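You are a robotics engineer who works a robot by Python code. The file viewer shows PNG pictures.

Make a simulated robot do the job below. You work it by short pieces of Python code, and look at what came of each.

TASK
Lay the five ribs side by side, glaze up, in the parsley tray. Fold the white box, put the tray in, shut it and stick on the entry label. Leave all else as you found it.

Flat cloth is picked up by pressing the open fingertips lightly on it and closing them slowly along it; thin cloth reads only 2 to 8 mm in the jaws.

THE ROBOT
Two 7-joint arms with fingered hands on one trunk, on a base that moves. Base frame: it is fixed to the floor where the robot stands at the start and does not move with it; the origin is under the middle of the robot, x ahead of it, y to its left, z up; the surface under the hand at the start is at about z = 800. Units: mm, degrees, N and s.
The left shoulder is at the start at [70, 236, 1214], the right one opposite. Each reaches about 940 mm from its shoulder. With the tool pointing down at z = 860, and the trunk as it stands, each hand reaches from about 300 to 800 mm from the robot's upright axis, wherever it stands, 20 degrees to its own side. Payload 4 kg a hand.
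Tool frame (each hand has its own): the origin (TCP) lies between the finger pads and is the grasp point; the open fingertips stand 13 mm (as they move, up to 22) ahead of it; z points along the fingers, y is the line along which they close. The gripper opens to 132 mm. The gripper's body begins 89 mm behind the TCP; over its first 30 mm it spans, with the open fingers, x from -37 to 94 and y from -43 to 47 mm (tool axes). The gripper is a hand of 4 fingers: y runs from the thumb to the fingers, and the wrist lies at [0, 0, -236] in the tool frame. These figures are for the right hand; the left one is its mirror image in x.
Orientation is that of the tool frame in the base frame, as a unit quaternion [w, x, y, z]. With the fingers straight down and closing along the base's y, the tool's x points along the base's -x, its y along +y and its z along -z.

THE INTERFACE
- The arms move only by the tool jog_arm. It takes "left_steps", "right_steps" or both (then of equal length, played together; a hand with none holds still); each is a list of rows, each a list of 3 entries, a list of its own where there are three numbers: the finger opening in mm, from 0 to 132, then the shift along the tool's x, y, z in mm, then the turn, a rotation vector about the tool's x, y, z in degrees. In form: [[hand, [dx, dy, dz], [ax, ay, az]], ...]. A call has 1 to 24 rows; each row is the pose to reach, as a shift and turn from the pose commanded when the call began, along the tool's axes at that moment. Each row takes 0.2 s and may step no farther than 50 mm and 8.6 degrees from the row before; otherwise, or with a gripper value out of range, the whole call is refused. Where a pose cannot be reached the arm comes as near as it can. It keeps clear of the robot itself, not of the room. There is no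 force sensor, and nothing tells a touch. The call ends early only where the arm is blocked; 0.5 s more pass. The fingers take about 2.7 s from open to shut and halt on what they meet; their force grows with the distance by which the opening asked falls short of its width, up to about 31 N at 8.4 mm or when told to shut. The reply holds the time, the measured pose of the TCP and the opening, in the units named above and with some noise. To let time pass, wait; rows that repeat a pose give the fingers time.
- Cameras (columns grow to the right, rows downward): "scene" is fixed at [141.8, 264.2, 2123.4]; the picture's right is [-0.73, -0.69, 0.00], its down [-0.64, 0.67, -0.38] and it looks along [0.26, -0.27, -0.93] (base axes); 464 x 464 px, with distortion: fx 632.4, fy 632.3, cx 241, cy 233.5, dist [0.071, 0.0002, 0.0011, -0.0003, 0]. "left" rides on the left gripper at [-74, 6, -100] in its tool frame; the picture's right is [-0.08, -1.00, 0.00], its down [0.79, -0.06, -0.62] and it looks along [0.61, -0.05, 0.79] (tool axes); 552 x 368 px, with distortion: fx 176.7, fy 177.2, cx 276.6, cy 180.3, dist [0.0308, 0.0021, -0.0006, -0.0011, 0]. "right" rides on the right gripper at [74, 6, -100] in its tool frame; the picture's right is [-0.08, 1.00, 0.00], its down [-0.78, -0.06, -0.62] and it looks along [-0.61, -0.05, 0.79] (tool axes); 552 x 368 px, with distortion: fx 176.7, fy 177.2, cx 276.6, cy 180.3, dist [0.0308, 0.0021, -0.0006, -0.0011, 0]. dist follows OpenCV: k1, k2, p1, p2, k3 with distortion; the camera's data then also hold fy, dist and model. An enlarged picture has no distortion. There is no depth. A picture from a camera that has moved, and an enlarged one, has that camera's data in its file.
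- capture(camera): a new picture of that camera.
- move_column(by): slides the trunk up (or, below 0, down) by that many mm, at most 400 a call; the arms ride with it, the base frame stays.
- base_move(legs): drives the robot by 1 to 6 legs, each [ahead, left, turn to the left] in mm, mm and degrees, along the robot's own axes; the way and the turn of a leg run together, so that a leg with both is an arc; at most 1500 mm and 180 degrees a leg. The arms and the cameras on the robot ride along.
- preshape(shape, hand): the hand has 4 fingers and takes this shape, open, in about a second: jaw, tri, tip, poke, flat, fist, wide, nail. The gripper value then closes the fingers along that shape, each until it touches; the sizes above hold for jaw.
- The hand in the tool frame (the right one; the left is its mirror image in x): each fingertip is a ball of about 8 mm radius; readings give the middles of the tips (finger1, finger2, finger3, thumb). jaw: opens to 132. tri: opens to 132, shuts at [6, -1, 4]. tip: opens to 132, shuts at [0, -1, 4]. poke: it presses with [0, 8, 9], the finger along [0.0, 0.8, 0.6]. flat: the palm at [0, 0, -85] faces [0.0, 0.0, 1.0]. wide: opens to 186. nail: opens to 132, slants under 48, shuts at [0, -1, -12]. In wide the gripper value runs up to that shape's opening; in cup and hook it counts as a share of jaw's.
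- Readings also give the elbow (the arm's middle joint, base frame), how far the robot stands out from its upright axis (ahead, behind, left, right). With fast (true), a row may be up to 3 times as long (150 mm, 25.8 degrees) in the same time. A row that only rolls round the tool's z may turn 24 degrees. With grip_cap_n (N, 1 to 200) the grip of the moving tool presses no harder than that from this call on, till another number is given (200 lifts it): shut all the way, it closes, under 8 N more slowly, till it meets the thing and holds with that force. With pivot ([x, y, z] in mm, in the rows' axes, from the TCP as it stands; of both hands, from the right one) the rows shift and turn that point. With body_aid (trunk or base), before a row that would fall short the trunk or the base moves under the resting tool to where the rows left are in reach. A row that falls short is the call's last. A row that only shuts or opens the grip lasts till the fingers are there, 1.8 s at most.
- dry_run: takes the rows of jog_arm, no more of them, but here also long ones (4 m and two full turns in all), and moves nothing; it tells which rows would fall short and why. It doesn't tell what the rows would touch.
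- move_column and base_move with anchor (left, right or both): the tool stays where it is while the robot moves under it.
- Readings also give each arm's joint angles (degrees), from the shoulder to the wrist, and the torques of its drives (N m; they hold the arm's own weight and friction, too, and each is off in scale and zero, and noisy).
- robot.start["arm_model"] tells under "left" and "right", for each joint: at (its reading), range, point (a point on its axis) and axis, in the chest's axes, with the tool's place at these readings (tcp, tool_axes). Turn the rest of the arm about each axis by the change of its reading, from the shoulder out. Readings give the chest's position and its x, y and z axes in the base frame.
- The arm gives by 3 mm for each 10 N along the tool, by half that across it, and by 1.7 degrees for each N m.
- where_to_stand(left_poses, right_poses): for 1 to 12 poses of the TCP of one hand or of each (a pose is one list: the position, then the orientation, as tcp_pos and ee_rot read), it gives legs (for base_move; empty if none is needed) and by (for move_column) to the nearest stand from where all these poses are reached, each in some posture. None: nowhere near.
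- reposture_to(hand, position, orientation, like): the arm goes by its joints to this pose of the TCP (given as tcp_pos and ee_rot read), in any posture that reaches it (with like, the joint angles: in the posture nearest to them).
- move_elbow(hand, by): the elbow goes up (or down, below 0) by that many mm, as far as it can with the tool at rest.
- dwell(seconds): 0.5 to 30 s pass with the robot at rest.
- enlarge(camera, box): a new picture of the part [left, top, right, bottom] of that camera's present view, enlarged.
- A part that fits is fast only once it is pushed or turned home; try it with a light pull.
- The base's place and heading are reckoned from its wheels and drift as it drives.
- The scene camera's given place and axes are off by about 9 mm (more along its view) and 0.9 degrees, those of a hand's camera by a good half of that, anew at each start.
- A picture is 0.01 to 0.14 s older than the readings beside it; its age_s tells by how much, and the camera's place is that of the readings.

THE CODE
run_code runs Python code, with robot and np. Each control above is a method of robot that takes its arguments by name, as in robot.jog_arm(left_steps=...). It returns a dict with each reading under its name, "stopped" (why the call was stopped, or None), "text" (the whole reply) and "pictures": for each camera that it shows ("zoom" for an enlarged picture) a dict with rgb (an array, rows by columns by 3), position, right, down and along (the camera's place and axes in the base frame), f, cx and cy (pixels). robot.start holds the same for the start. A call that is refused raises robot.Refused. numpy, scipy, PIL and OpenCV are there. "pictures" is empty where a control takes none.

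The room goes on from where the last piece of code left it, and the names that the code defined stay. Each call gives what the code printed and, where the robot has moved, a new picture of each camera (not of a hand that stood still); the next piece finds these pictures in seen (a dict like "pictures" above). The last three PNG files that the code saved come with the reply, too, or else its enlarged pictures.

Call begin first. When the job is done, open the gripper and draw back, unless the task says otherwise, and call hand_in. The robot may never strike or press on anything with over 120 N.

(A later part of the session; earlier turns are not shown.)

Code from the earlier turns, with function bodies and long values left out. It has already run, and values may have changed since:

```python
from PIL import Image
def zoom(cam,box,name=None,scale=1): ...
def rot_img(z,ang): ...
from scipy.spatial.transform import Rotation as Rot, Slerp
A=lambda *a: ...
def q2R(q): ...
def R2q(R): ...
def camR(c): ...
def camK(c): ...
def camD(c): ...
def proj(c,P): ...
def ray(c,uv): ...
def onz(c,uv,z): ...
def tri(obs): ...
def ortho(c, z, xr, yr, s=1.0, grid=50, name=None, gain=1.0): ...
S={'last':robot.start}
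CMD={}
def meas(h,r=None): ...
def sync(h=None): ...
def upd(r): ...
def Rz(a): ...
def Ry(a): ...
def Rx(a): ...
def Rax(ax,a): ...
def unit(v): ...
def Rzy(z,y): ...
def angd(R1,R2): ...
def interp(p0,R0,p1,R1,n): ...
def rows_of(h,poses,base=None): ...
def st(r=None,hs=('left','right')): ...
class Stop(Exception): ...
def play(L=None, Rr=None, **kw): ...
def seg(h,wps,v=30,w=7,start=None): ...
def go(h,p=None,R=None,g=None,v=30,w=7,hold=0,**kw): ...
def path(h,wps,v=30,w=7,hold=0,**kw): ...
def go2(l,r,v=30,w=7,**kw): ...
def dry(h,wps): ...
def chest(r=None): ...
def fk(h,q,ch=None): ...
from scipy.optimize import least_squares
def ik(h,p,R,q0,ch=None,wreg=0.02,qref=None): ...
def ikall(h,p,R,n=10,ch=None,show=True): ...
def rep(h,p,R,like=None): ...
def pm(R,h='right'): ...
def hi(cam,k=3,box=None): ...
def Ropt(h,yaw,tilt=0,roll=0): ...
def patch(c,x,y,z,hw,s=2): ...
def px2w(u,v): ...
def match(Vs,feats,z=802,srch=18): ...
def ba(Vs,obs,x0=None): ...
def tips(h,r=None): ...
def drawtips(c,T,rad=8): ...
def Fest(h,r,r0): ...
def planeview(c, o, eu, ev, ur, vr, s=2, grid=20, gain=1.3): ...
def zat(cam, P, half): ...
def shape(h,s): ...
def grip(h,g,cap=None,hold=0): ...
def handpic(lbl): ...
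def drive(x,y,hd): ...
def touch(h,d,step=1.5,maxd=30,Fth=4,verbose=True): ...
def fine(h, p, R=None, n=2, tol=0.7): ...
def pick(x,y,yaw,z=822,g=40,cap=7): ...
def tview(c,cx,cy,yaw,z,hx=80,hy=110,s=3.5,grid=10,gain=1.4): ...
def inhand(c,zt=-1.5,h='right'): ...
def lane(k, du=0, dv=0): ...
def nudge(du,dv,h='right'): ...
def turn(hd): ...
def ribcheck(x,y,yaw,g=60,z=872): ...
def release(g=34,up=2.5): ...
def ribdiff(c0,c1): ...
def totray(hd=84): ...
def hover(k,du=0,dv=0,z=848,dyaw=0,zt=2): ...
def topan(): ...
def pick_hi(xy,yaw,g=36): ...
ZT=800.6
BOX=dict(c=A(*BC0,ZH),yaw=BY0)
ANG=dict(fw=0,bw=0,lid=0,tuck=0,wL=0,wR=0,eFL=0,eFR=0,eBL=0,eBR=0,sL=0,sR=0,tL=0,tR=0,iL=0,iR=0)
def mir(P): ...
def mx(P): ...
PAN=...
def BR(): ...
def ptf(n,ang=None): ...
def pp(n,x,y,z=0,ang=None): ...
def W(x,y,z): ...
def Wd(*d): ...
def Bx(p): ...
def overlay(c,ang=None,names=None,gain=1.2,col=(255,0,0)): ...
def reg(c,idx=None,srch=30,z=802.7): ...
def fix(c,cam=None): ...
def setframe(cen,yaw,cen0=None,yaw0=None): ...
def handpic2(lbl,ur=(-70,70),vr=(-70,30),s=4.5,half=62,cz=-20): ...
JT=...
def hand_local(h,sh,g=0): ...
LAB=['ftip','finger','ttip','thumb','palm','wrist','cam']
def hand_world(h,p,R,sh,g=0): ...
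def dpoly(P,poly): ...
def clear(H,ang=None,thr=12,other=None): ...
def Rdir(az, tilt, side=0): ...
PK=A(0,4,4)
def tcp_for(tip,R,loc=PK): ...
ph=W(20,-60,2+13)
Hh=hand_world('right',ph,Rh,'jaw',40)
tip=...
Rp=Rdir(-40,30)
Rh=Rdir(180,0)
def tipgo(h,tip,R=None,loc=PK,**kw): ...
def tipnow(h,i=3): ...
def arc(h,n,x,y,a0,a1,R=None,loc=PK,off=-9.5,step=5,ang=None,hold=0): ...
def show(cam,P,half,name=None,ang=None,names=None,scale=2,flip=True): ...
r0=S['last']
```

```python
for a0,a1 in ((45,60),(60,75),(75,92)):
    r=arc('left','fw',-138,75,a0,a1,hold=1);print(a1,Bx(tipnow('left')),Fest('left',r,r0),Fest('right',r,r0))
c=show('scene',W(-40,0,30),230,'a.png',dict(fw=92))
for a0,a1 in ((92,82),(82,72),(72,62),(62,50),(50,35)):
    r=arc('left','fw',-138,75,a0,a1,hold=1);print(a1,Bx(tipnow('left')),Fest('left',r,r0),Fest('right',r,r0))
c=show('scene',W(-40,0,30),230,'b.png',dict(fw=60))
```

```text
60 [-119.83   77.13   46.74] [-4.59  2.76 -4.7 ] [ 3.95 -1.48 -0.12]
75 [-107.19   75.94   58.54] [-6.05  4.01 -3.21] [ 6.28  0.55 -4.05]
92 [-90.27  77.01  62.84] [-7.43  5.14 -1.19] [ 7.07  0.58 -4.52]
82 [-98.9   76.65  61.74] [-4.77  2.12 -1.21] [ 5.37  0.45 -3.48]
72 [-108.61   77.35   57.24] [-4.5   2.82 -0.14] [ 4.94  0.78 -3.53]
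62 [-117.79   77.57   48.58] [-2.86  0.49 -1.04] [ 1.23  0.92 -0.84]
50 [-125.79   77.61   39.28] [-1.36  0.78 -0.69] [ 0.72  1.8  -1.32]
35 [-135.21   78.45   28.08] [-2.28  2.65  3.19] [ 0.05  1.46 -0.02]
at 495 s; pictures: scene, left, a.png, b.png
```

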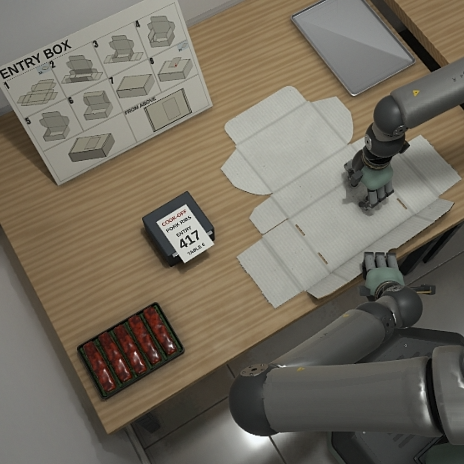

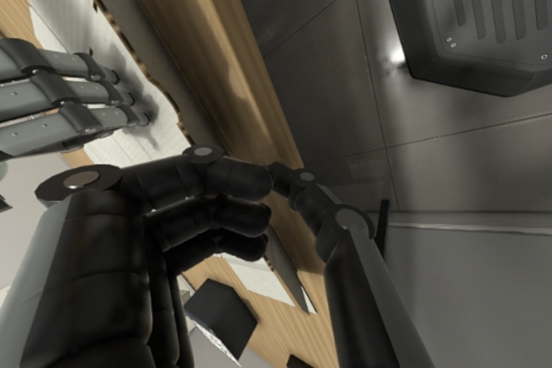

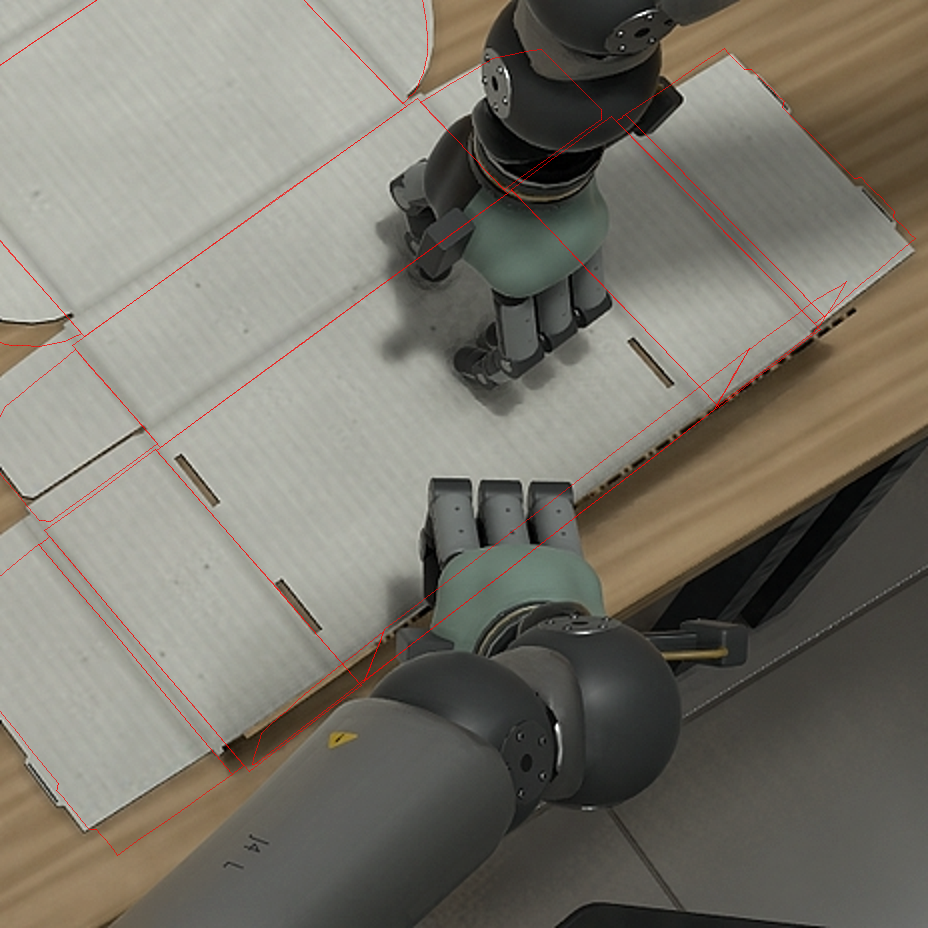

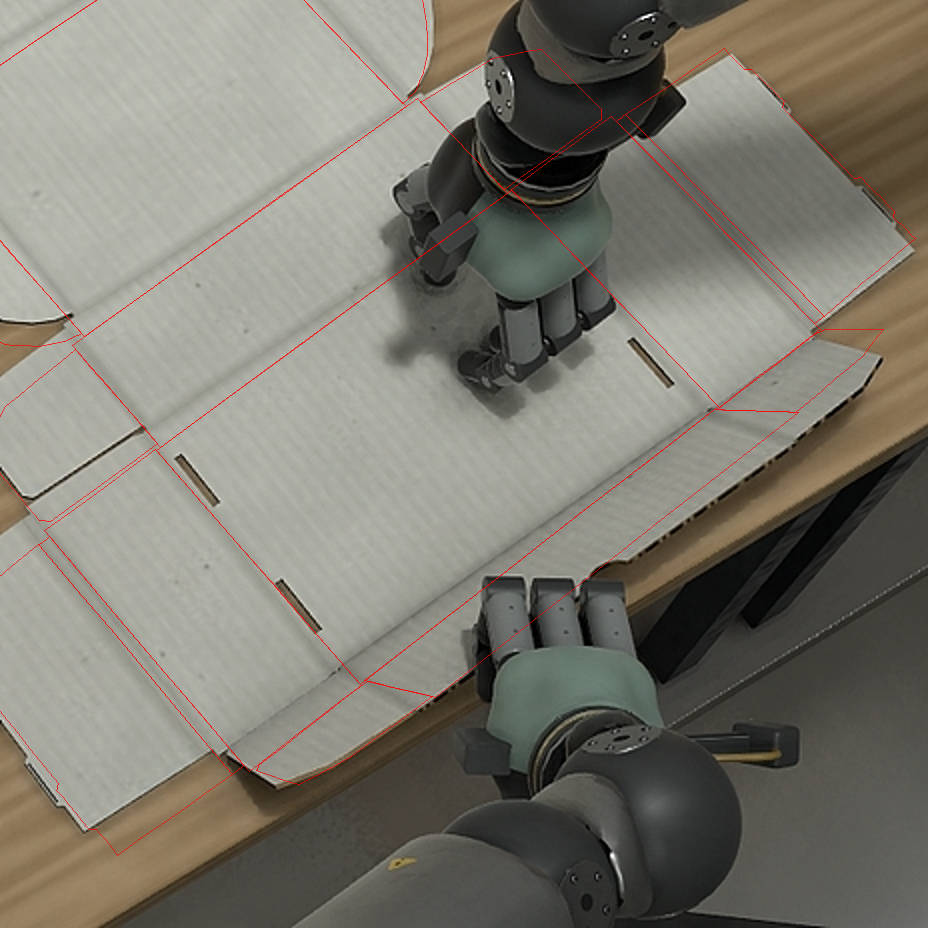

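```python
def fit(obs,free,apply=True,pose=True):
    # obs: (camera, panel, (x,y[,z]), (u,v))
    c0=BOX['c'].copy();y0=BOX['yaw']
    def f(x):
        if pose: BOX['c']=c0+A(x[0],x[1],0);BOX['yaw']=y0+x[2]
        ang=dict(zip(free,x[3:]));res=[]
        for c,n,q,uv in obs:
            P=pp(n,*q,ang=ang) if len(q)==3 else pp(n,*q,0,ang)
            res.append((proj(c,P)[0]-A(uv))*((P-c['position'])@c['along'])/c['f'])
        return np.r_[np.concatenate(res),x[:3]*0.01]
    s=least_squares(f,np.r_[0,0,0,[ANG[k] for k in free]],loss='soft_l1');r=f(s.x)
    print('box',BOX['c'][:2],round(BOX['yaw'],2),{k:round(v,1) for k,v in zip(free,s.x[3:])},'res',np.linalg.norm(r[:-3].reshape(-1,2),axis=1).round(1))
    if apply: ANG.update(dict(zip(free,s.x[3:])))
    else: BOX['c']=c0;BOX['yaw']=y0
ANG['fw']=50
o=[(c,'base',(41,115,1),(197,481)),(c,'base',(-41,115,1),(298,606)),(c,'base',(-41,-115,1),(651,362)),(c,'iR',(72,-270,1),(731,55)),(c,'iR',(-72,-270,1),(914,250)),(c,'iL',(-72,270,1),(84,830))]
fit(o+[(c,'eFR',(-132,-192,1),(880,357)),(c,'eFL',(-132,192,1),(277,784))],['fw'])
ANG['fw']=80
fit(o+[(c,'eFR',(-132,-192,0),(856,311))],['fw'],apply=False);ANG['fw']=47
```

```text
box [ 343.32 -340.37] -10.85 {'fw': np.float64(48.4)} res [0.4 0.2 0.4 0.5 0.3 0.5 0.9 1.1]
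box [ 343.31 -340.28] -10.86 {'fw': np.float64(78.2)} res [0.4 0.1 0.5 0.4 0.4 0.6 0.3]
at 495 s; pictures: none, as the robot has not moved
```

```python
def dists(H,ang=None,names=None):
    D=[]
    for n in (names or PAN):
        R,t=ptf(n,ang);D.append(dpoly((H[:,:3]-t)@R,PAN[n][3])-H[:,3]-1)
    s=(H[:,0]-118)*0.967-(H[:,1]+692)*0.255
    D.append(np.hypot(np.minimum(s,0),np.maximum(H[:,2]-ZT,0))-H[:,3])
    return np.min(D,0)
def optR(h,tip,ang,Rn,Rprev=None,sh='poke',g=0,loc=PK,margin=8,other=None,names=None,wn=0.05,wp=0.15,skip=(2,)):
    L=hand_local(h,sh,g);keep=~np.isin(L[:,4],skip);L=L[keep]
    R0=Rprev if Rprev is not None else Rn
    def f(x):
        R=Rot.from_rotvec(np.radians(x)).as_matrix()@R0;H=L.copy();H[:,:3]=(L[:,:3]-loc)@R.T+tip
        d=dists(H,ang,names)
        if other is not None: d=np.minimum(d,(np.linalg.norm(H[:,None,:3]-other[None,:,:3],axis=2)-H[:,3:4]-other[:,3]).min(1)-10)
        return np.r_[np.maximum(margin-d,0),wn*np.degrees(Rot.from_matrix(R@Rn.T).as_rotvec()),wp*x*(Rprev is not None)]
    s=least_squares(f,np.zeros(3),diff_step=None,max_nfev=25);return Rot.from_rotvec(np.radians(s.x)).as_matrix()@R0
def bdir(R): 
    Q=Rz(BOX['yaw']).T@R;return f'z={Q[:,2]} y={Q[:,1]}'
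Rhold=Rdir(-25,40)
print(bdir(Rhold))
for sh,g,loc in (('jaw',20,A(0,-19,3)),('poke',0,PK)):
  for az,t in ((-25,40),(155,-40)):
    Rhold=Rdir(az,t);lc=loc if az<0 or sh=='poke' else A(0,18,5)
    Hh=hand_world('left',tcp_for(W(30,-75,10),Rhold,lc),Rhold,sh,g);print(sh,az,clear(Hh,dict(bw=122,lid=12,wR=15)))
    o=ikall('left',tcp_for(W(30,-75,10),Rhold,lc),Rhold,6,show=False);print([(q.round(0),round(m)) for q,e,m in o[:2]])
```

```text
z=[ 0.58 -0.27 -0.77] y=[ 0.69 -0.32  0.64]
jaw -25 base/ttip:-1 base/thumb:5 bw/ftip:-9 bw/finger:-5 lid/ftip:2 lid/finger:-5 lid/palm:-23 lid/wrist:-34 lid/cam:3 tuck/wrist:-52 wR/ftip:5 wR/finger:-1 wR/cam:10 eBR/ftip:-0 eBR/finger:0 table/ttip:1
[(array([ 23.,  14., -70.,  85.,   3., -51.,  45.]), 37), (array([ 10.,   6., -52.,  85.,  10., -50.,  18.]), 29)]
jaw 155 base/ftip:-0 base/finger:0 bw/ttip:-9 bw/thumb:-5 lid/ttip:3 lid/thumb:-3 lid/palm:-27 lid/wrist:-33 lid/cam:-12 tuck/wrist:-52 table/ftip:2
[(array([  41.,   17.,  -92.,   86.,   -5.,  -51., -105.]), 40), (array([ -5., -13., -28.,  85.,  16., -45., 160.]), 10)]
poke -25 base/ttip:-3 base/thumb:-3 bw/ftip:-5 bw/finger:-9 lid/ftip:2 lid/finger:-11 lid/palm:-17 lid/wrist:-13 tuck/wrist:-33 wR/finger:2 table/thumb:-1
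[(array([ 21.,  15., -71.,  86.,   6., -50.,  42.]), 38)]
poke 155 base/ftip:4 base/finger:4 base/ttip:-0 bw/ttip:11 bw/thumb:1 lid/thumb:-7 lid/palm:-21 lid/wrist:-20 lid/cam:-8 tuck/wrist:-40 table/ttip:2
[(array([  40.,   17.,  -93.,   86.,   -3.,  -51., -106.]), 40), (array([ -7., -13., -28.,  85.,  15., -44., 160.]), 10)]
at 495 s; pictures: none, as the robot has not moved
```

```python
Rs_=Rdir(-60,-5)
for a in (52,48,25):
    tip=pp('fw',-135,30,9.5,dict(fw=a));print(a,Bx(tip),clear(hand_world('left',tcp_for(tip,Rs_),Rs_,'poke'),dict(fw=a)))
ikall('left',tcp_for(tip,Rs_),Rs_,6)
Rprev=None;PLAN=[]
Hh=hand_world('left',W(25,-40,15),Rdir(-90,0),'jaw',50)
for a in (8,15,25,35,45,55,65,75,85):
    ang=dict(bw=a,lid=min(a/3,8),wR=min(a/2,12))
    tip=pp('wR',188,-140,-9.5,ang)
    R=optR('right',tip,ang,Rdir(90,50),Rprev,other=Hh);Rprev=R;PLAN.append((a,tip,R))
    print(a,Bx(tip),bdir(R),clear(hand_world('right',tcp_for(tip,R),R,'poke'),ang,other=Hh,thr=6))
for k in (0,4,8):
    ikall('right',tcp_for(PLAN[k][1],PLAN[k][2]),PLAN[k][2],6)
```

```text
52 [-105.8    30.     51.47] fw/ttip:0 fw/thumb:2
48 [-109.25   30.     49.44] fw/ttip:0 fw/thumb:3
25 [-125.69   30.     33.59] fw/ttip:0 fw/thumb:9
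left [  73.    8. -118.   97.  -66.  -17.  117.] margin 18 elbow [ 299.  -69. 1283.]
left [   2.    6.  -45.  102.   17. -104.  -34.] margin 11 elbow [   4.  -29. 1049.]
8 [ 188.02 -140.59   10.79] z=[ 0.16  0.56 -0.81] y=[0.15 0.8  0.58] wR/ttip:0 wR/thumb:1 table/thumb:1 hands cam-finger:83
15 [ 185.18 -140.99   27.37] z=[ 0.42  0.67 -0.61] y=[-0.11  0.7   0.7 ] wR/ttip:0 wR/thumb:6 hands cam-finger:79
25 [ 176.89 -141.33   49.36] z=[ 0.6   0.63 -0.49] y=[-0.26  0.74  0.62] wR/ttip:0 hands finger-finger:62
35 [ 167.02 -141.33   65.72] z=[ 0.69  0.63 -0.36] y=[-0.37  0.73  0.57] wR/ttip:0 hands finger-finger:49
45 [ 154.45 -141.33   80.11] z=[ 0.75  0.62 -0.22] y=[-0.45  0.73  0.52] wR/ttip:0 hands finger-finger:39
55 [ 139.58 -141.33   92.09] z=[ 0.79  0.61 -0.08] y=[-0.52  0.72  0.46] wR/ttip:0 hands finger-finger:31
65 [ 122.85 -141.33  101.32] z=[0.8  0.6  0.04] y=[-0.57  0.73  0.38] wR/ttip:0 hands finger-finger:27
75 [ 104.77 -141.33  107.5 ] z=[0.78 0.62 0.06] y=[-0.62  0.76  0.21] wR/ttip:0 wR/thumb:6 hands finger-finger:27
85 [  85.9  -141.33  110.44] z=[0.75 0.66 0.06] y=[-0.66  0.75 -0.03] wR/ttip:0 wR/thumb:6 hands finger-finger:28
right [ 58.  21. -87.  32. -43.  24.  24.] margin 30 elbow [ 171. -641. 1221.]
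right [ 17.  38. -55.  74.   8.  17. -16.] margin 61 elbow [ -24. -715. 1127.]
right [ 11.  34. -40.  74.  -5.  17. -26.] margin 57 elbow [ -43. -693. 1107.]
right [  7.  38. -52.  76.  21.  35. -51.] margin 61 elbow [ -74. -705. 1111.]
right [ -1.  32. -33.  77.   0.  36. -66.] margin 55 elbow [-101. -676. 1092.]
right [ 15.  40. -69.  74.  37.  31. -40.] margin 47 elbow [ -45. -719. 1125.]
at 495 s; pictures: none, as the robot has not moved
```

```python
go('right',CMD['right'][0]+A(0,0,30),v=8);go('right',CMD['right'][0]+A(0,0,70))
tipgo('left',W(-170,90,30),v=15);tipgo('left',W(-165,90,110))
shape('right','poke')
R1=Rdir(80,40)
tipgo('right',W(170,-190,70),R1);st(hs=['right'])
print(clear(hand_world('right',tcp_for(W(178,-180,12),R1),R1,'poke')))
tipgo('left',W(-109,30,90),Rs_);st(hs=['left'])
c=show('scene',W(60,-60,0),330,'a.png')
```

```text
r: p=[ 470.5 -564.9  870.9] err=[-2.01 -0.66 -0.19] aerr=0.2 z=[ 0.23  0.6  -0.77] y=[0.27 0.72 0.64] open=0.0 q=[ 62.  36. -89.  50. -46.  29.  28.] elb=[ 140. -720. 1257.]
t 506.1 base [-132.9, -263.9, -8.2] chest z 1396.0 stopped None
table/thumb:1
l: p=[ 240.8 -288.5  896.1] err=[ 0.08 -1.55  1.17] aerr=0.4 z=[-0.02  0.08 -1.  ] y=[ 0.33 -0.94 -0.09] open=0.0 q=[  78.   10. -112.  103.  -73.  -14.  121.] elb=[ 312.  -62. 1314.]
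t 508.6 base [-132.9, -263.9, -8.2] chest z 1398.1 stopped None
at 509 s; pictures: scene, right, left, a.png
```

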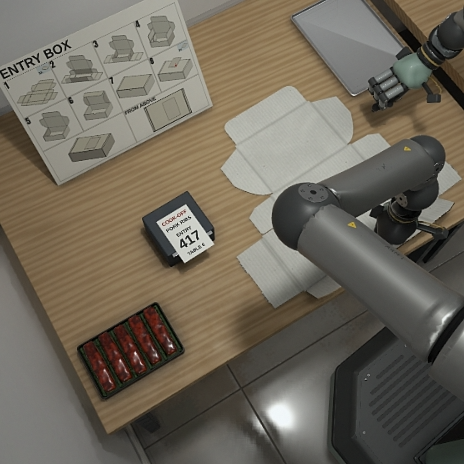

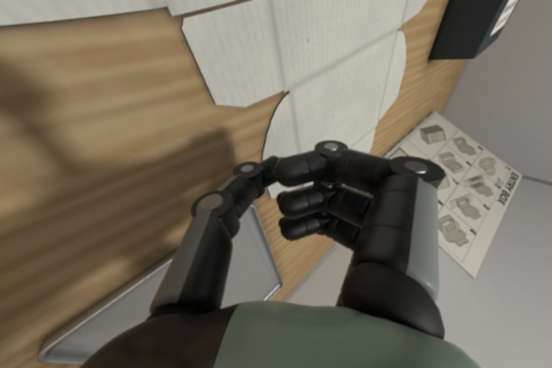

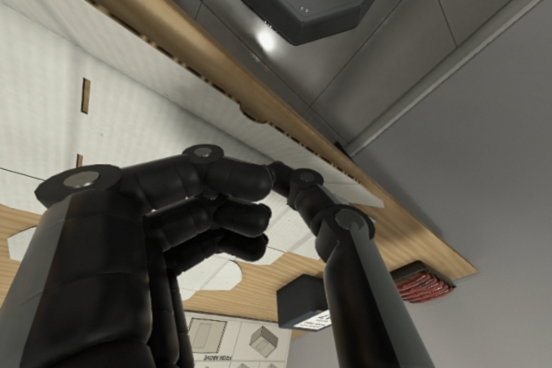

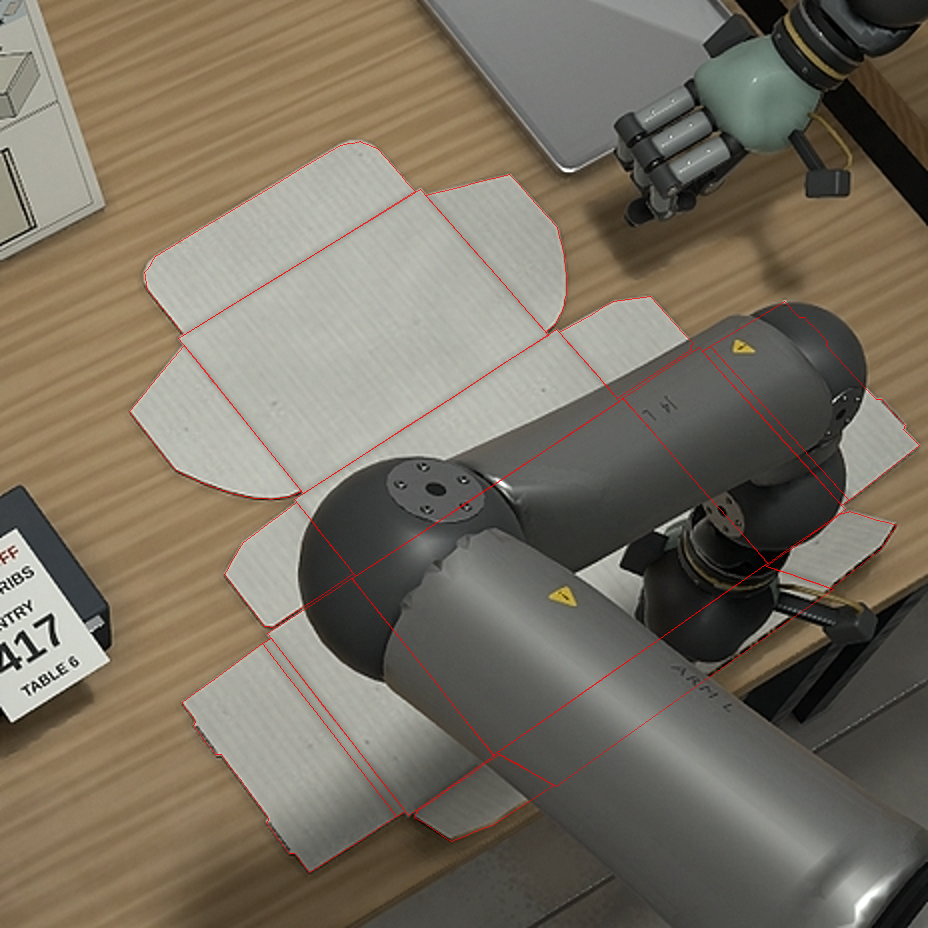

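```python
tipgo('right',W(178,-180,14),v=10,hold=1);print(Bx(tipnow('right')))
tipgo('left',pp('fw',-135,30,12),v=10,hold=1);r0=S['last']
for a0,a1 in ((48,40),(40,33),(33,27)):
    r=arc('left','fw',-135,30,a0,a1,off=9.5,step=3,hold=1);print(a1,Bx(tipnow('left')),Fest('left',r,r0))
c=show('scene',W(60,-60,0),330,'a.png')
c2=show('right',W(188,-140,15),70,'b.png')
```

```text
[ 176.01 -186.43   13.23]
40 [-117.8    33.38   47.39] [ 0.61 -0.48  1.27]
33 [-121.8    33.99   43.06] [ 0.49 -0.61  2.55]
27 [-126.6    33.58   36.86] [1.11 0.09 3.66]
at 516 s; pictures: scene, right, left, a.png, b.png
```

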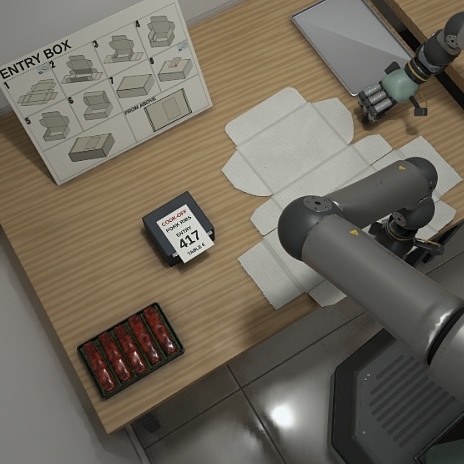

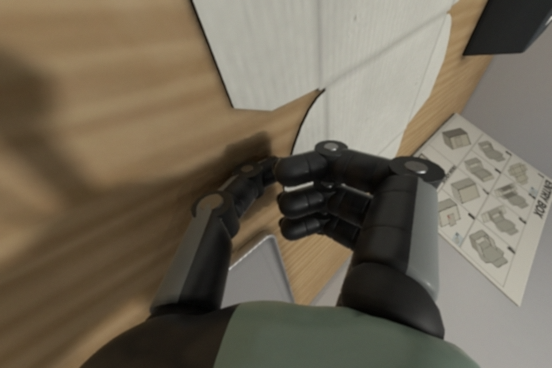

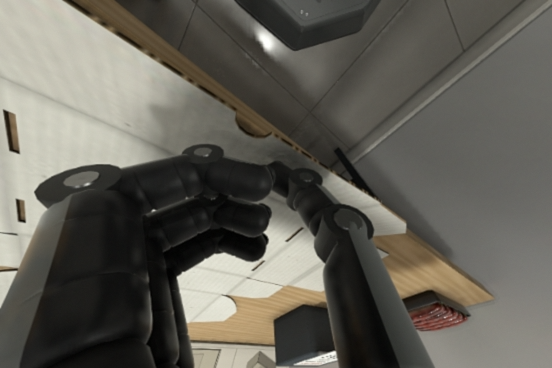

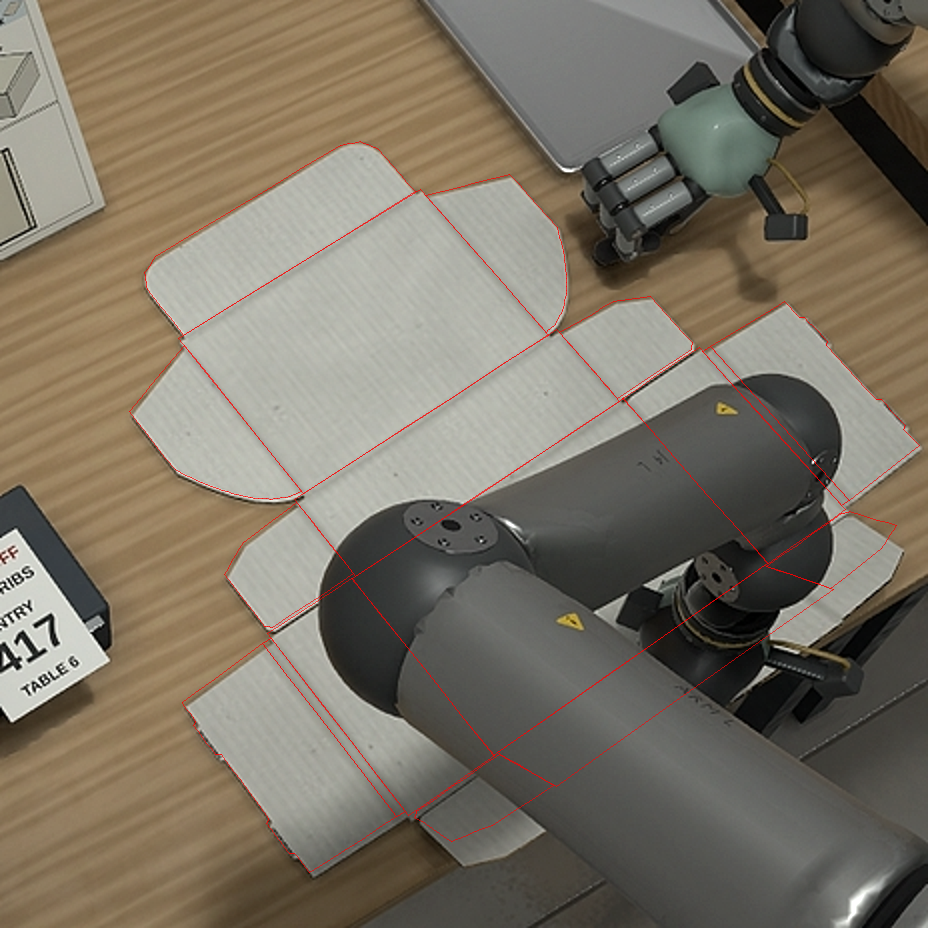

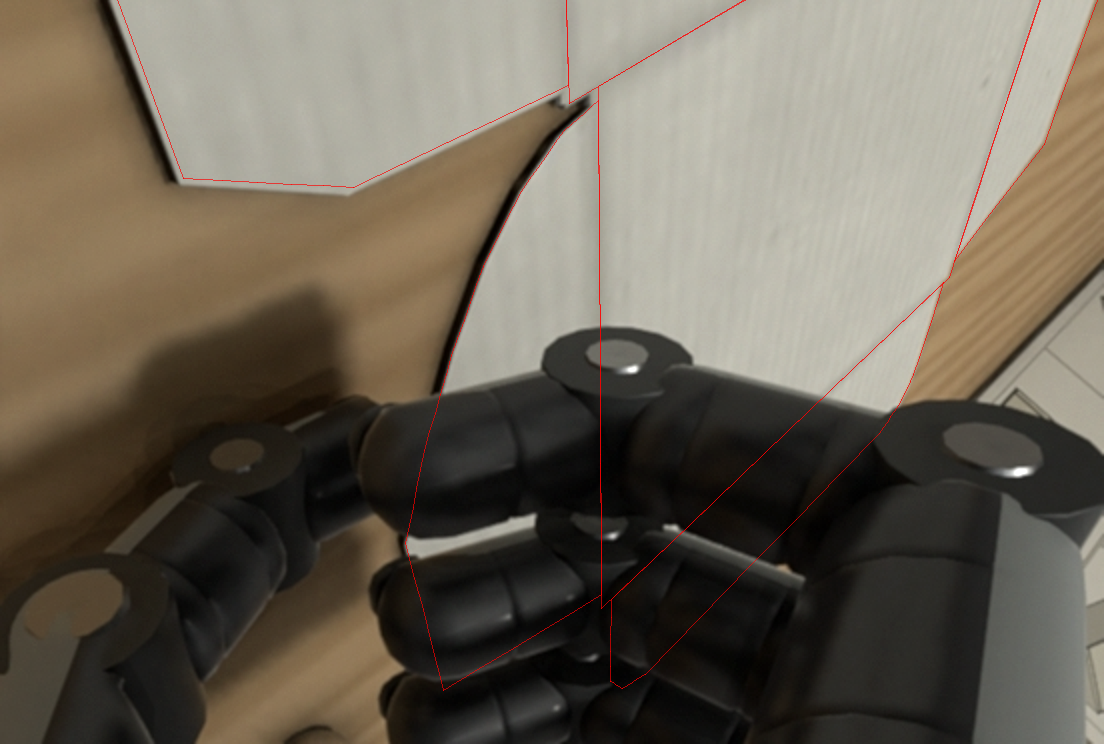

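```python
print(S['last']['right_fingertips'],S['last']['left_fingertips']);st()
for a0,a1 in ((27,22),(22,17)):
    r=arc('left','fw',-135,30,a0,a1,off=9.5,step=3,hold=1);print(a1,Bx(tipnow('left')),Fest('left',r,r0))
c=show('scene',W(60,-60,0),330,'a.png')
c2=show('right',W(188,-140,15),90,'b.png')
```

```text
[[23.0, 10.8, -33.2], [-0.4, 11.2, -33.1], [-22.6, 11.1, -32.3], [-0.1, -0.5, 2.8]] [[-23.0, 10.6, -32.8], [0.1, 11.6, -32.6], [24.0, 10.9, -32.7], [0.8, -0.5, 3.6]]
l: p=[ 224.8 -284.6  841. ] err=[-0.67 -0.57  0.85] aerr=0.4 z=[-0.02  0.08 -1.  ] y=[ 0.33 -0.94 -0.09] open=0.0 q=[  73.    8. -116.   98.  -68.  -19.  118.] elb=[ 297.  -66. 1280.]
r: p=[ 480.7 -557.7  816.3] err=[-1.55 -1.77  1.21] aerr=0.3 z=[ 0.22  0.6  -0.77] y=[0.27 0.72 0.64] open=0.0 q=[ 60.  24. -97.  31. -39.  39.  27.] elb=[ 167. -659. 1228.]
t 515.9 base [-132.9, -263.9, -8.1] chest z 1395.2 stopped None
22 [-128.94   33.54   34.06] [0.7  0.67 4.73]
17 [-130.28   34.71   29.86] [ 0.74 -0.77  3.43]
at 517 s; pictures: scene, left, a.png, b.png
```

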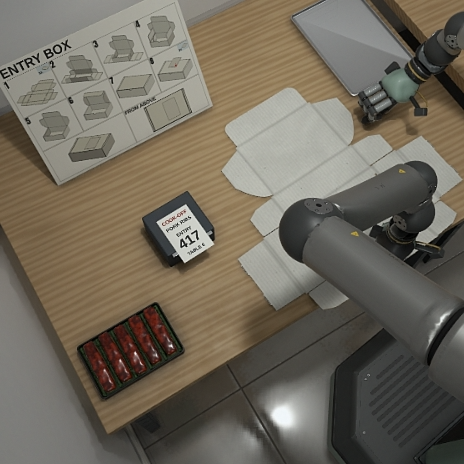

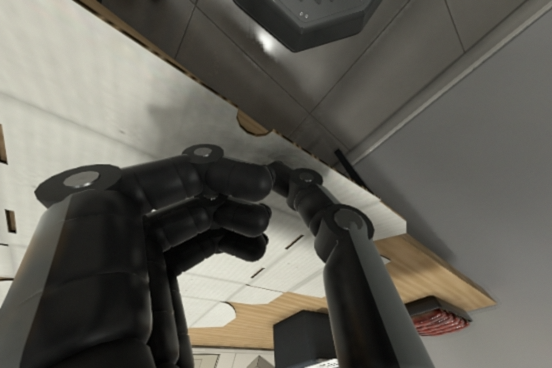

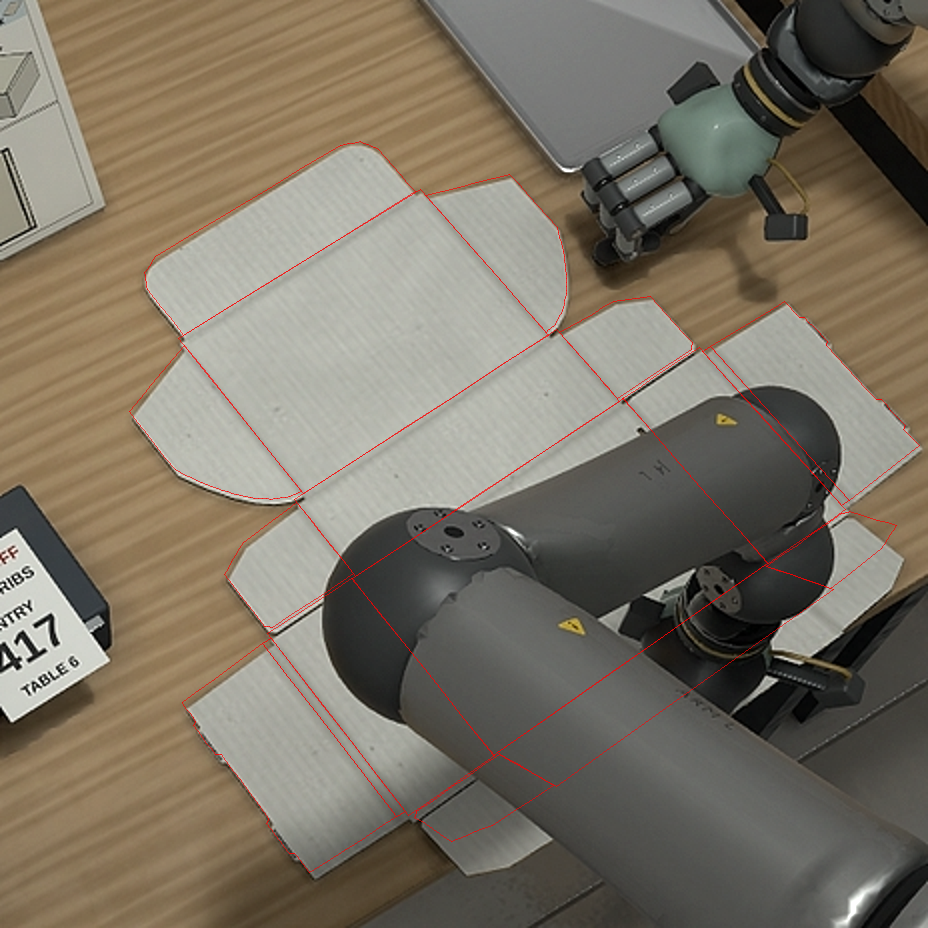

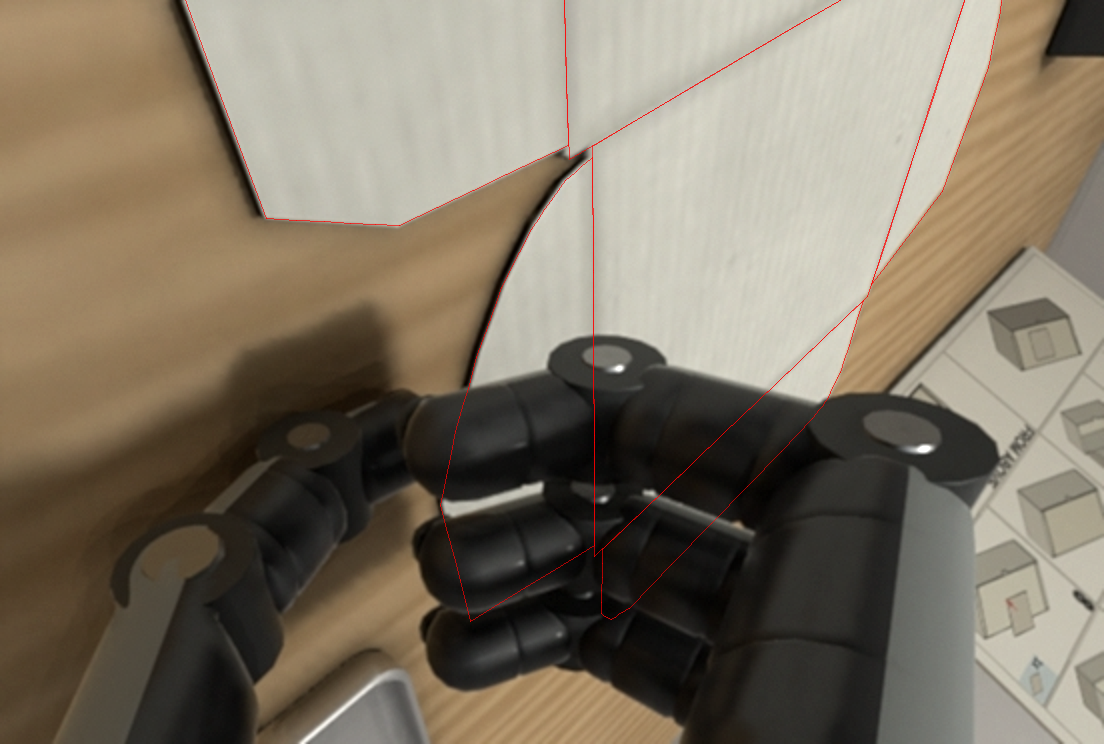

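```python
PK=A(0,0,3)
arc('left','fw',-135,30,17,45,off=11,step=7);go('left',CMD['left'][0]+A(0,0,60))
shape('left','jaw');grip('left',40,hold=2)
Rq=Rdir(0,45)
print(dry('left',[(W(-170,40,120),Rdir(-20,30)),(W(-150,0,70),Rq),(W(-120,0,35),Rq),(W(-110,0,150),Rdir(0,30))])[:150])
go('left',W(-175,40,110),Rdir(-15,40));st(hs=['left'])
c=show('scene',W(-20,0,0),300,'a.png',dict(fw=40))
```

```text
left hand would fall short: row 1, 2 (row 1: joint 5, 7 at its end (1 is at the shoulder); short by 5.0 mm and 4.0 degrees; another posture of the arm
l: p=[ 177.9 -268.9  911.7] err=[-1.08 -0.76  1.1 ] aerr=0.4 z=[ 0.58 -0.29 -0.76] y=[ 0.68 -0.34  0.65] open=40.1 q=[  44.   26. -105.  128.  -78.  -94.  167.] elb=[ 208.   51. 1156.]
t 525.9 base [-132.9, -263.9, -8.1] chest z 1396.0 stopped None
at 526 s; pictures: scene, left, a.png
```

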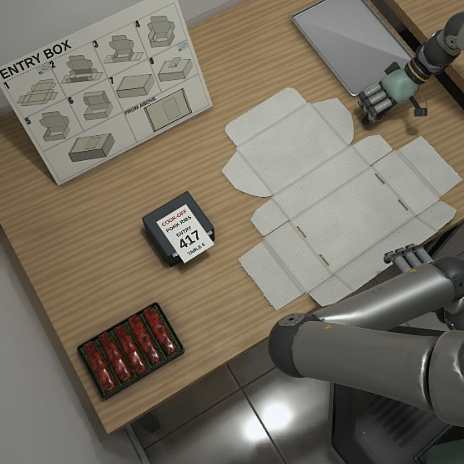

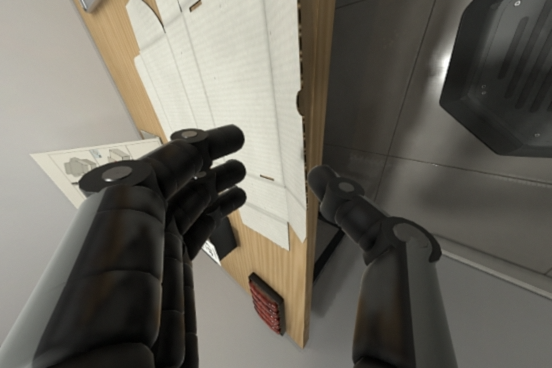

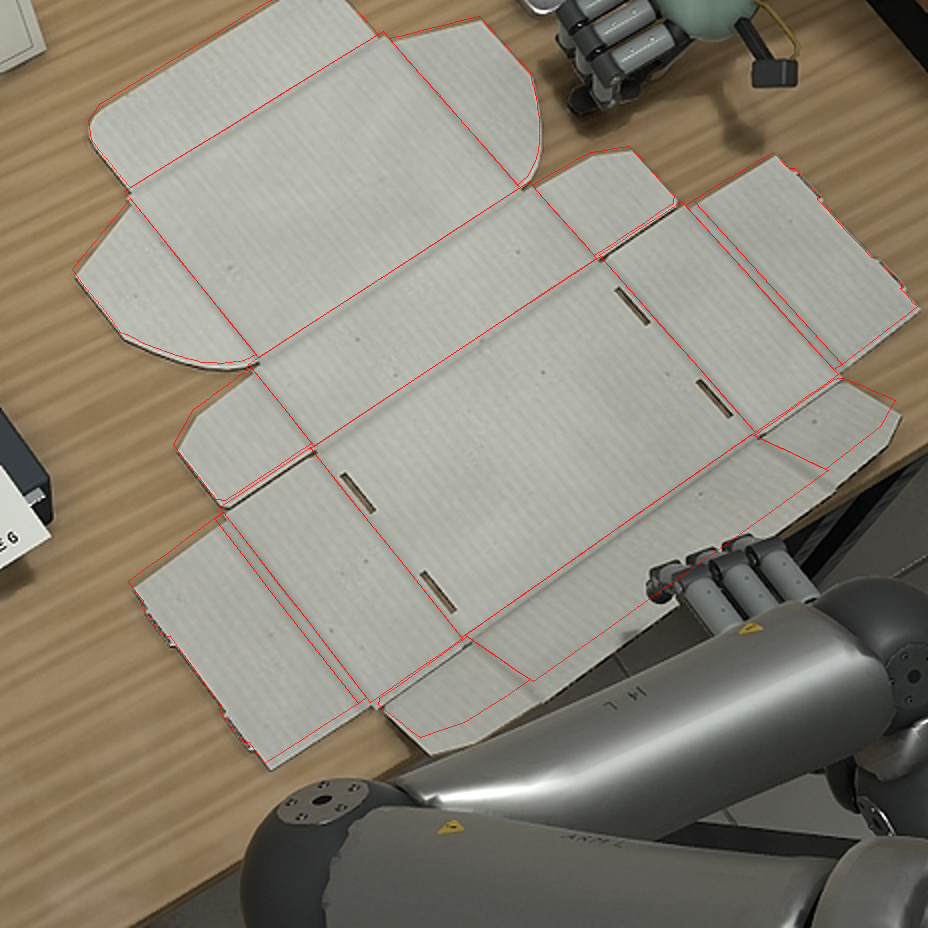

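```python
ANG['fw']=28
o=[(c,'base',(41,115,1),(358,493)),(c,'base',(-41,115,1),(438,592)),(c,'base',(-41,-115,1),(714,398)),(c,'base',(41,-115,1),(632,306)),(c,'iR',(72,-270,1),(777,156)),(c,'iR',(-72,-270,1),(919,309)),(c,'iL',(-72,270,1),(271,768))]
fit(o+[(c,'eFR',(-132,-192,1),(901,416)),(c,'eFL',(-132,192,1),(430,753))],['fw'])
def Rpinch(n,inward,spin,sgn,ang=None):
    Rn,_=ptf(n,ang);z=Rn@Rz(spin)@A(*inward,0);return Rzy(z,sgn*Rn[:,2])
for dz in (0,-100):
  ch=(chest()[0]+A(0,0,dz),chest()[1])
  for spin in (-30,-50):
    for sgn in (1,-1):
        R=Rpinch('fw',(1,0),spin,sgn);p=pp('fw',-130,40)-R[:,2]*4
        o=ikall('left',p,R,5,ch=ch,show=False);print(dz,spin,sgn,clear(hand_world('left',p,R,'jaw',24),thr=5),[(q.round(0),round(m)) for q,e,m in o[:2]])
```

```text
box [ 339.16 -339.32] -10.62 {'fw': np.float64(29.2)} res [0.3 0.6 0.1 0.3 0.8 1.4 1.1 0.7 0.9]
0 -30 1  [(array([ -8.,  39., -69., 102.,  31.,  -6.,  36.]), 42), (array([-36.,  10., -16., 103., -15.,  -2.,   8.]), 30)]
0 -30 -1 table/ftip:-4 [(array([   5.,   41.,  -87.,  101.,   42.,   -9., -137.]), 35), (array([  -5.,   40.,  -73.,  102.,   33.,   -6., -142.]), 30)]
0 -50 1  [(array([ -3.,  44., -64.,  96.,   9.,  14.,  45.]), 48)]
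0 -50 -1 eFL/cam:-10 table/ftip:-8 [(array([  12.,   47.,  -87.,   95.,   24.,   12., -126.]), 46), (array([   0.,   45.,  -69.,   96.,   12.,   14., -133.]), 39)]
-100 -30 1  [(array([ -4.,  48., -75., 122.,  37., -18.,  32.]), 22), (array([-33.,  31., -35., 123.,   8., -15.,  20.]), 21)]
-100 -30 -1 table/ftip:-4 [(array([  -1.,   48.,  -79.,  122.,   39.,  -19., -147.]), 22), (array([ -30.,   35.,  -39.,  123.,   12.,  -15., -158.]), 14)]
-100 -50 1  [(array([ -1.,  55., -66., 116.,  11.,   3.,  48.]), 28)]
-100 -50 -1 eFL/cam:-10 table/ftip:-8 [(array([  10.,   57.,  -81.,  116.,   19.,    2., -128.]), 28), (array([ -21.,   44.,  -35.,  116.,  -10.,    3., -141.]), 28)]
at 526 s; pictures: none, as the robot has not moved
```

```python
tipgo('right',W(192,-192,15),Rdir(90,40),v=10)
go('left',W(-150,120,200),Rdir(-40,30))
Rq=Rpinch('fw',(1,0),-40,1);pq=pp('fw',-130,40)-Rq[:,2]*4
pre=W(-170,110,170)
q,e,m=ik('left',pre,Rq,A(10,45,-70,110,10,-10,45));print(q.round(0),e,m,fk('left',q)[2][3])
rep('left',pre,Rq,q);st()
go('left',pq-Rq[:,2]*45+A(0,0,0),g=30,v=20,hold=2);st(hs=['left'])
c2=show('left',pq,80,'b.png')
```

```text
[ -6.  69. -74. 130.  31.  -3.  44.] 0.011260279361386424 13.576608984432454 [   9.9   271.42 1244.91]
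l: p=[ 190.8 -199.9  970.2] err=[-1.55 -0.03 -0.4 ] aerr=0.4 z=[ 0.53 -0.76 -0.38] y=[ 0.48 -0.09  0.87] open=40.1 q=[ -6.  70. -74. 131.  31.  -3.  43.] elb=[   7.  272. 1246.]
r: p=[ 488.3 -567.1  816.5] err=[-3.15  1.85  0.41] aerr=2.0 z=[ 0.14  0.63 -0.76] y=[0.17 0.74 0.65] open=0.0 q=[  58.   13. -130.    7.   -1.   66.   60.] elb=[ 172. -605. 1195.]
t 533.2 base [-132.9, -263.9, -8.1] chest z 1394.9 stopped None
l: p=[ 199.  -240.8  843.6] err=[ 0.21 -0.55 -1.54] aerr=0.4 z=[ 0.53 -0.76 -0.38] y=[ 0.48 -0.09  0.87] open=29.6 q=[ -5.  50. -74. 106.  28.   4.  44.] elb=[  -3.  209. 1153.]
t 535.1 base [-132.9, -263.9, -8.1] chest z 1394.9 stopped None
at 535 s; pictures: scene, right, left, b.png
```

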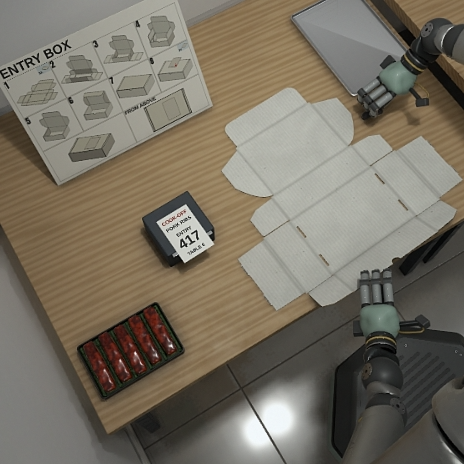

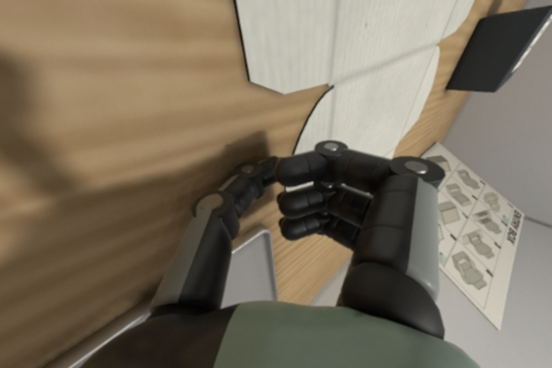

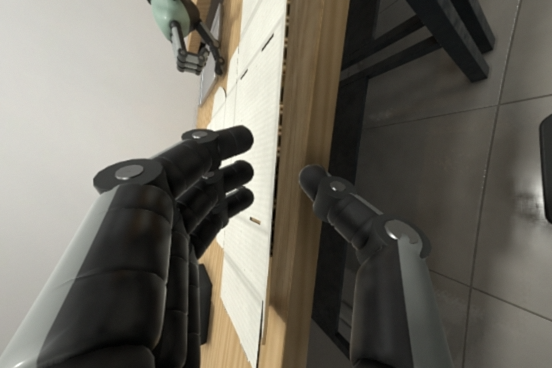

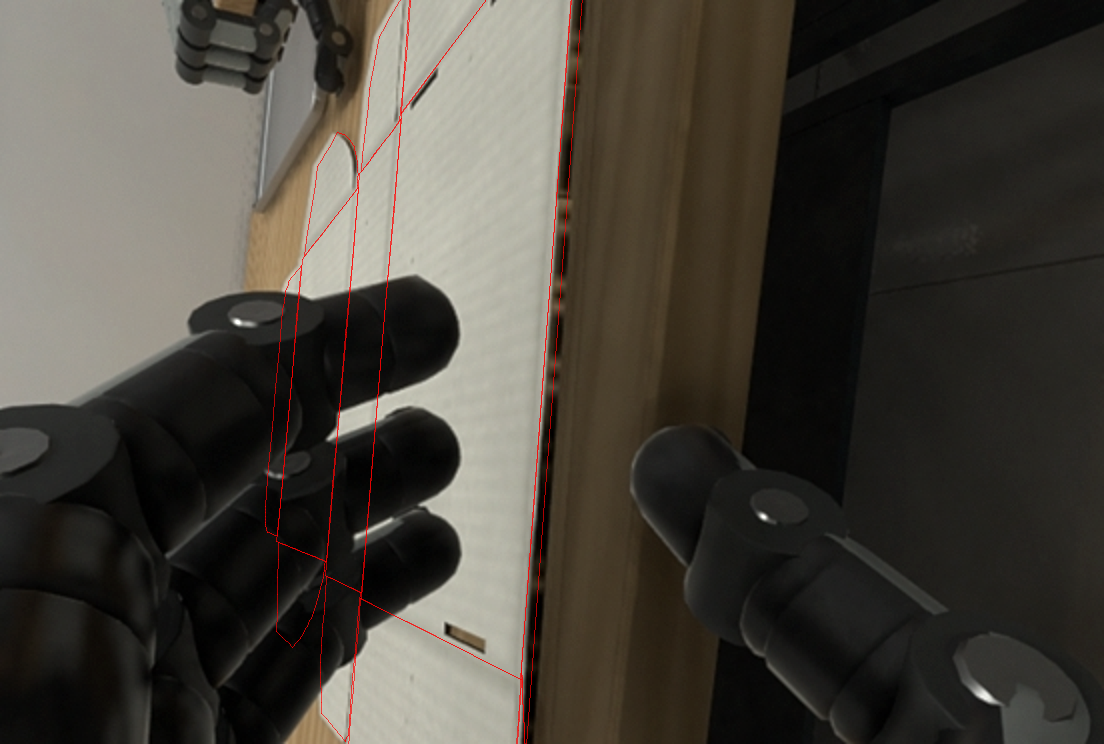

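```python
tipgo('right',W(185,-192,40),Rdir(90,40),v=10)
def column(by,anchor='both'):
    keep=dict(CMD);r=upd(robot.move_column(by=by,anchor=anchor));sync()
    if r['stopped']: print('STOPPED',r['stopped'])
    for h in keep: print(h,'moved',CMD[h][0]-keep[h][0])
column(-90)
tipgo('right',W(192,-192,14),Rdir(90,40),v=10)
go('left',pq-Rq[:,2]*20,Rq,g=22,v=8,hold=2);go('left',pq,v=6,hold=1)
grip('left',0,cap=6,hold=4);st();print(S['last']['left_fingertips'])
c2=show('left',pq,80,'b.png')
```

```text
left moved [ 0.71 -0.45 -1.34]
right moved [-3.67  3.06  1.01]
l: p=[ 221.5 -274.4  830. ] err=[-1.54 -0.17  1.68] aerr=0.6 z=[ 0.54 -0.75 -0.37] y=[ 0.48 -0.08  0.87] open=0.0 q=[ -2.  52. -72. 119.  25.  -8.  42.] elb=[   9.  212. 1070.]
r: p=[ 491.8 -569.6  814.7] err=[ 0.35 -0.65 -0.39] aerr=0.4 z=[ 0.12  0.63 -0.77] y=[0.14 0.76 0.64] open=0.0 q=[  80.   29. -134.   48.   -9.   51.   57.] elb=[ 186. -699. 1230.]
t 544.3 base [-132.9, -263.9, -8.1] chest z 1305.5 stopped None
[[-22.7, 7.5, 5.2], [0.1, 6.8, 5.8], [22.6, 7.1, 5.9], [0.1, -9.6, 4.3]]
at 544 s; pictures: scene, left, b.png
```

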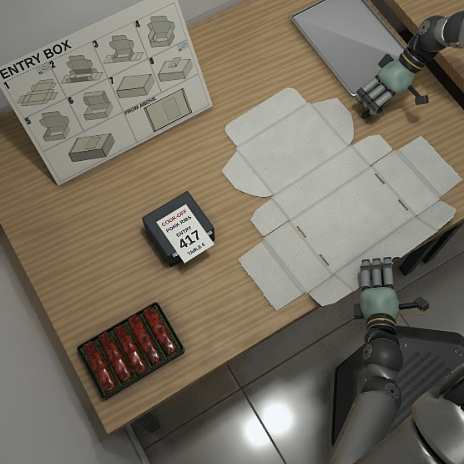

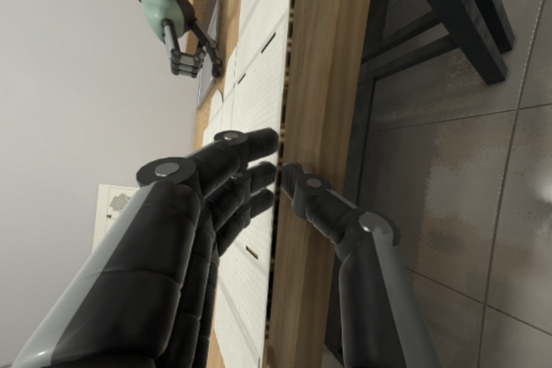

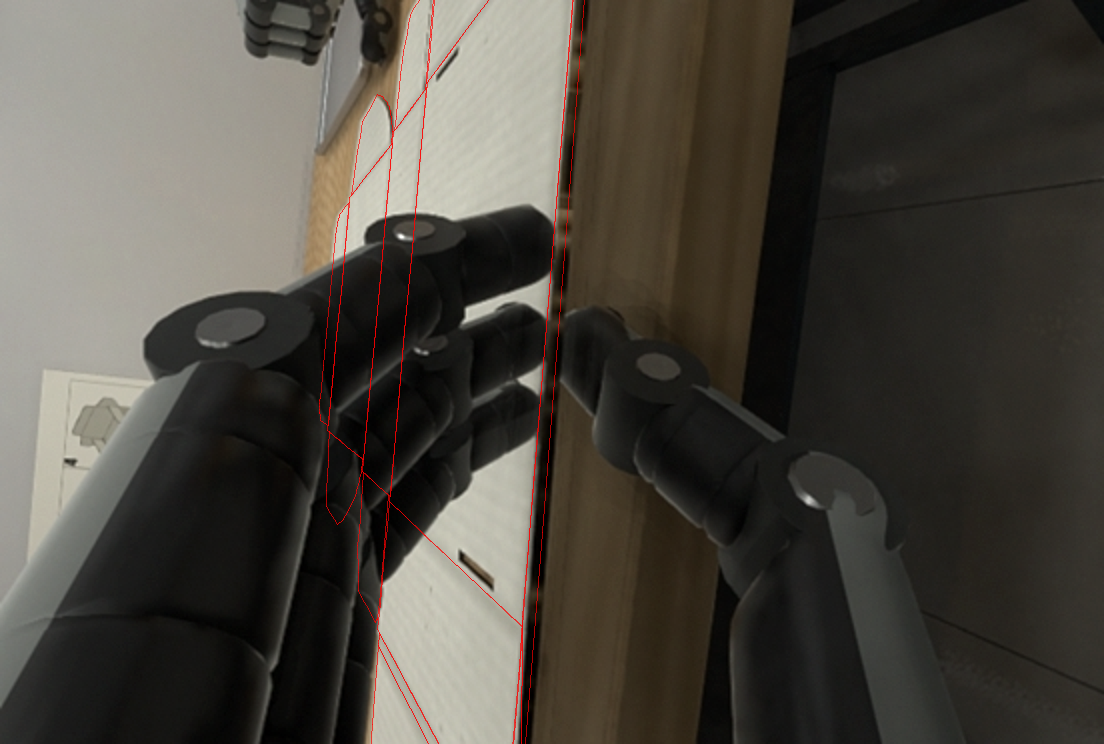

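```python
def swing(h,pt,ax,deg,step=2,hold=0,extra=(0,0,0),**kw):
    p0,R0=CMD[h];N=int(np.ceil(abs(deg)/step));wps=[]
    for t in np.arange(1,N+1)/N:
        Q=Rax(ax,deg*t);wps.append((A(pt)+Q@(p0-A(pt))+A(extra)*t,Q@R0))
    return path(h,wps,hold=hold,**kw)
r0=S['last'];Lhome=CMD['left']
r=swing('left',W(367,0,0),Wd(0,1,0),12,step=1,hold=2);print(Fest('left',r,r0),Bx(meas('left')[0]))
c2=show('right',W(188,-140,15),100,'b.png',names=[])
c=show('scene',W(60,-60,0),330,'a.png')
```

```text
[-1.41 -3.92 -4.68] [-110.45   43.4   130.8 ]
at 547 s; pictures: scene, left, b.png, a.png
```

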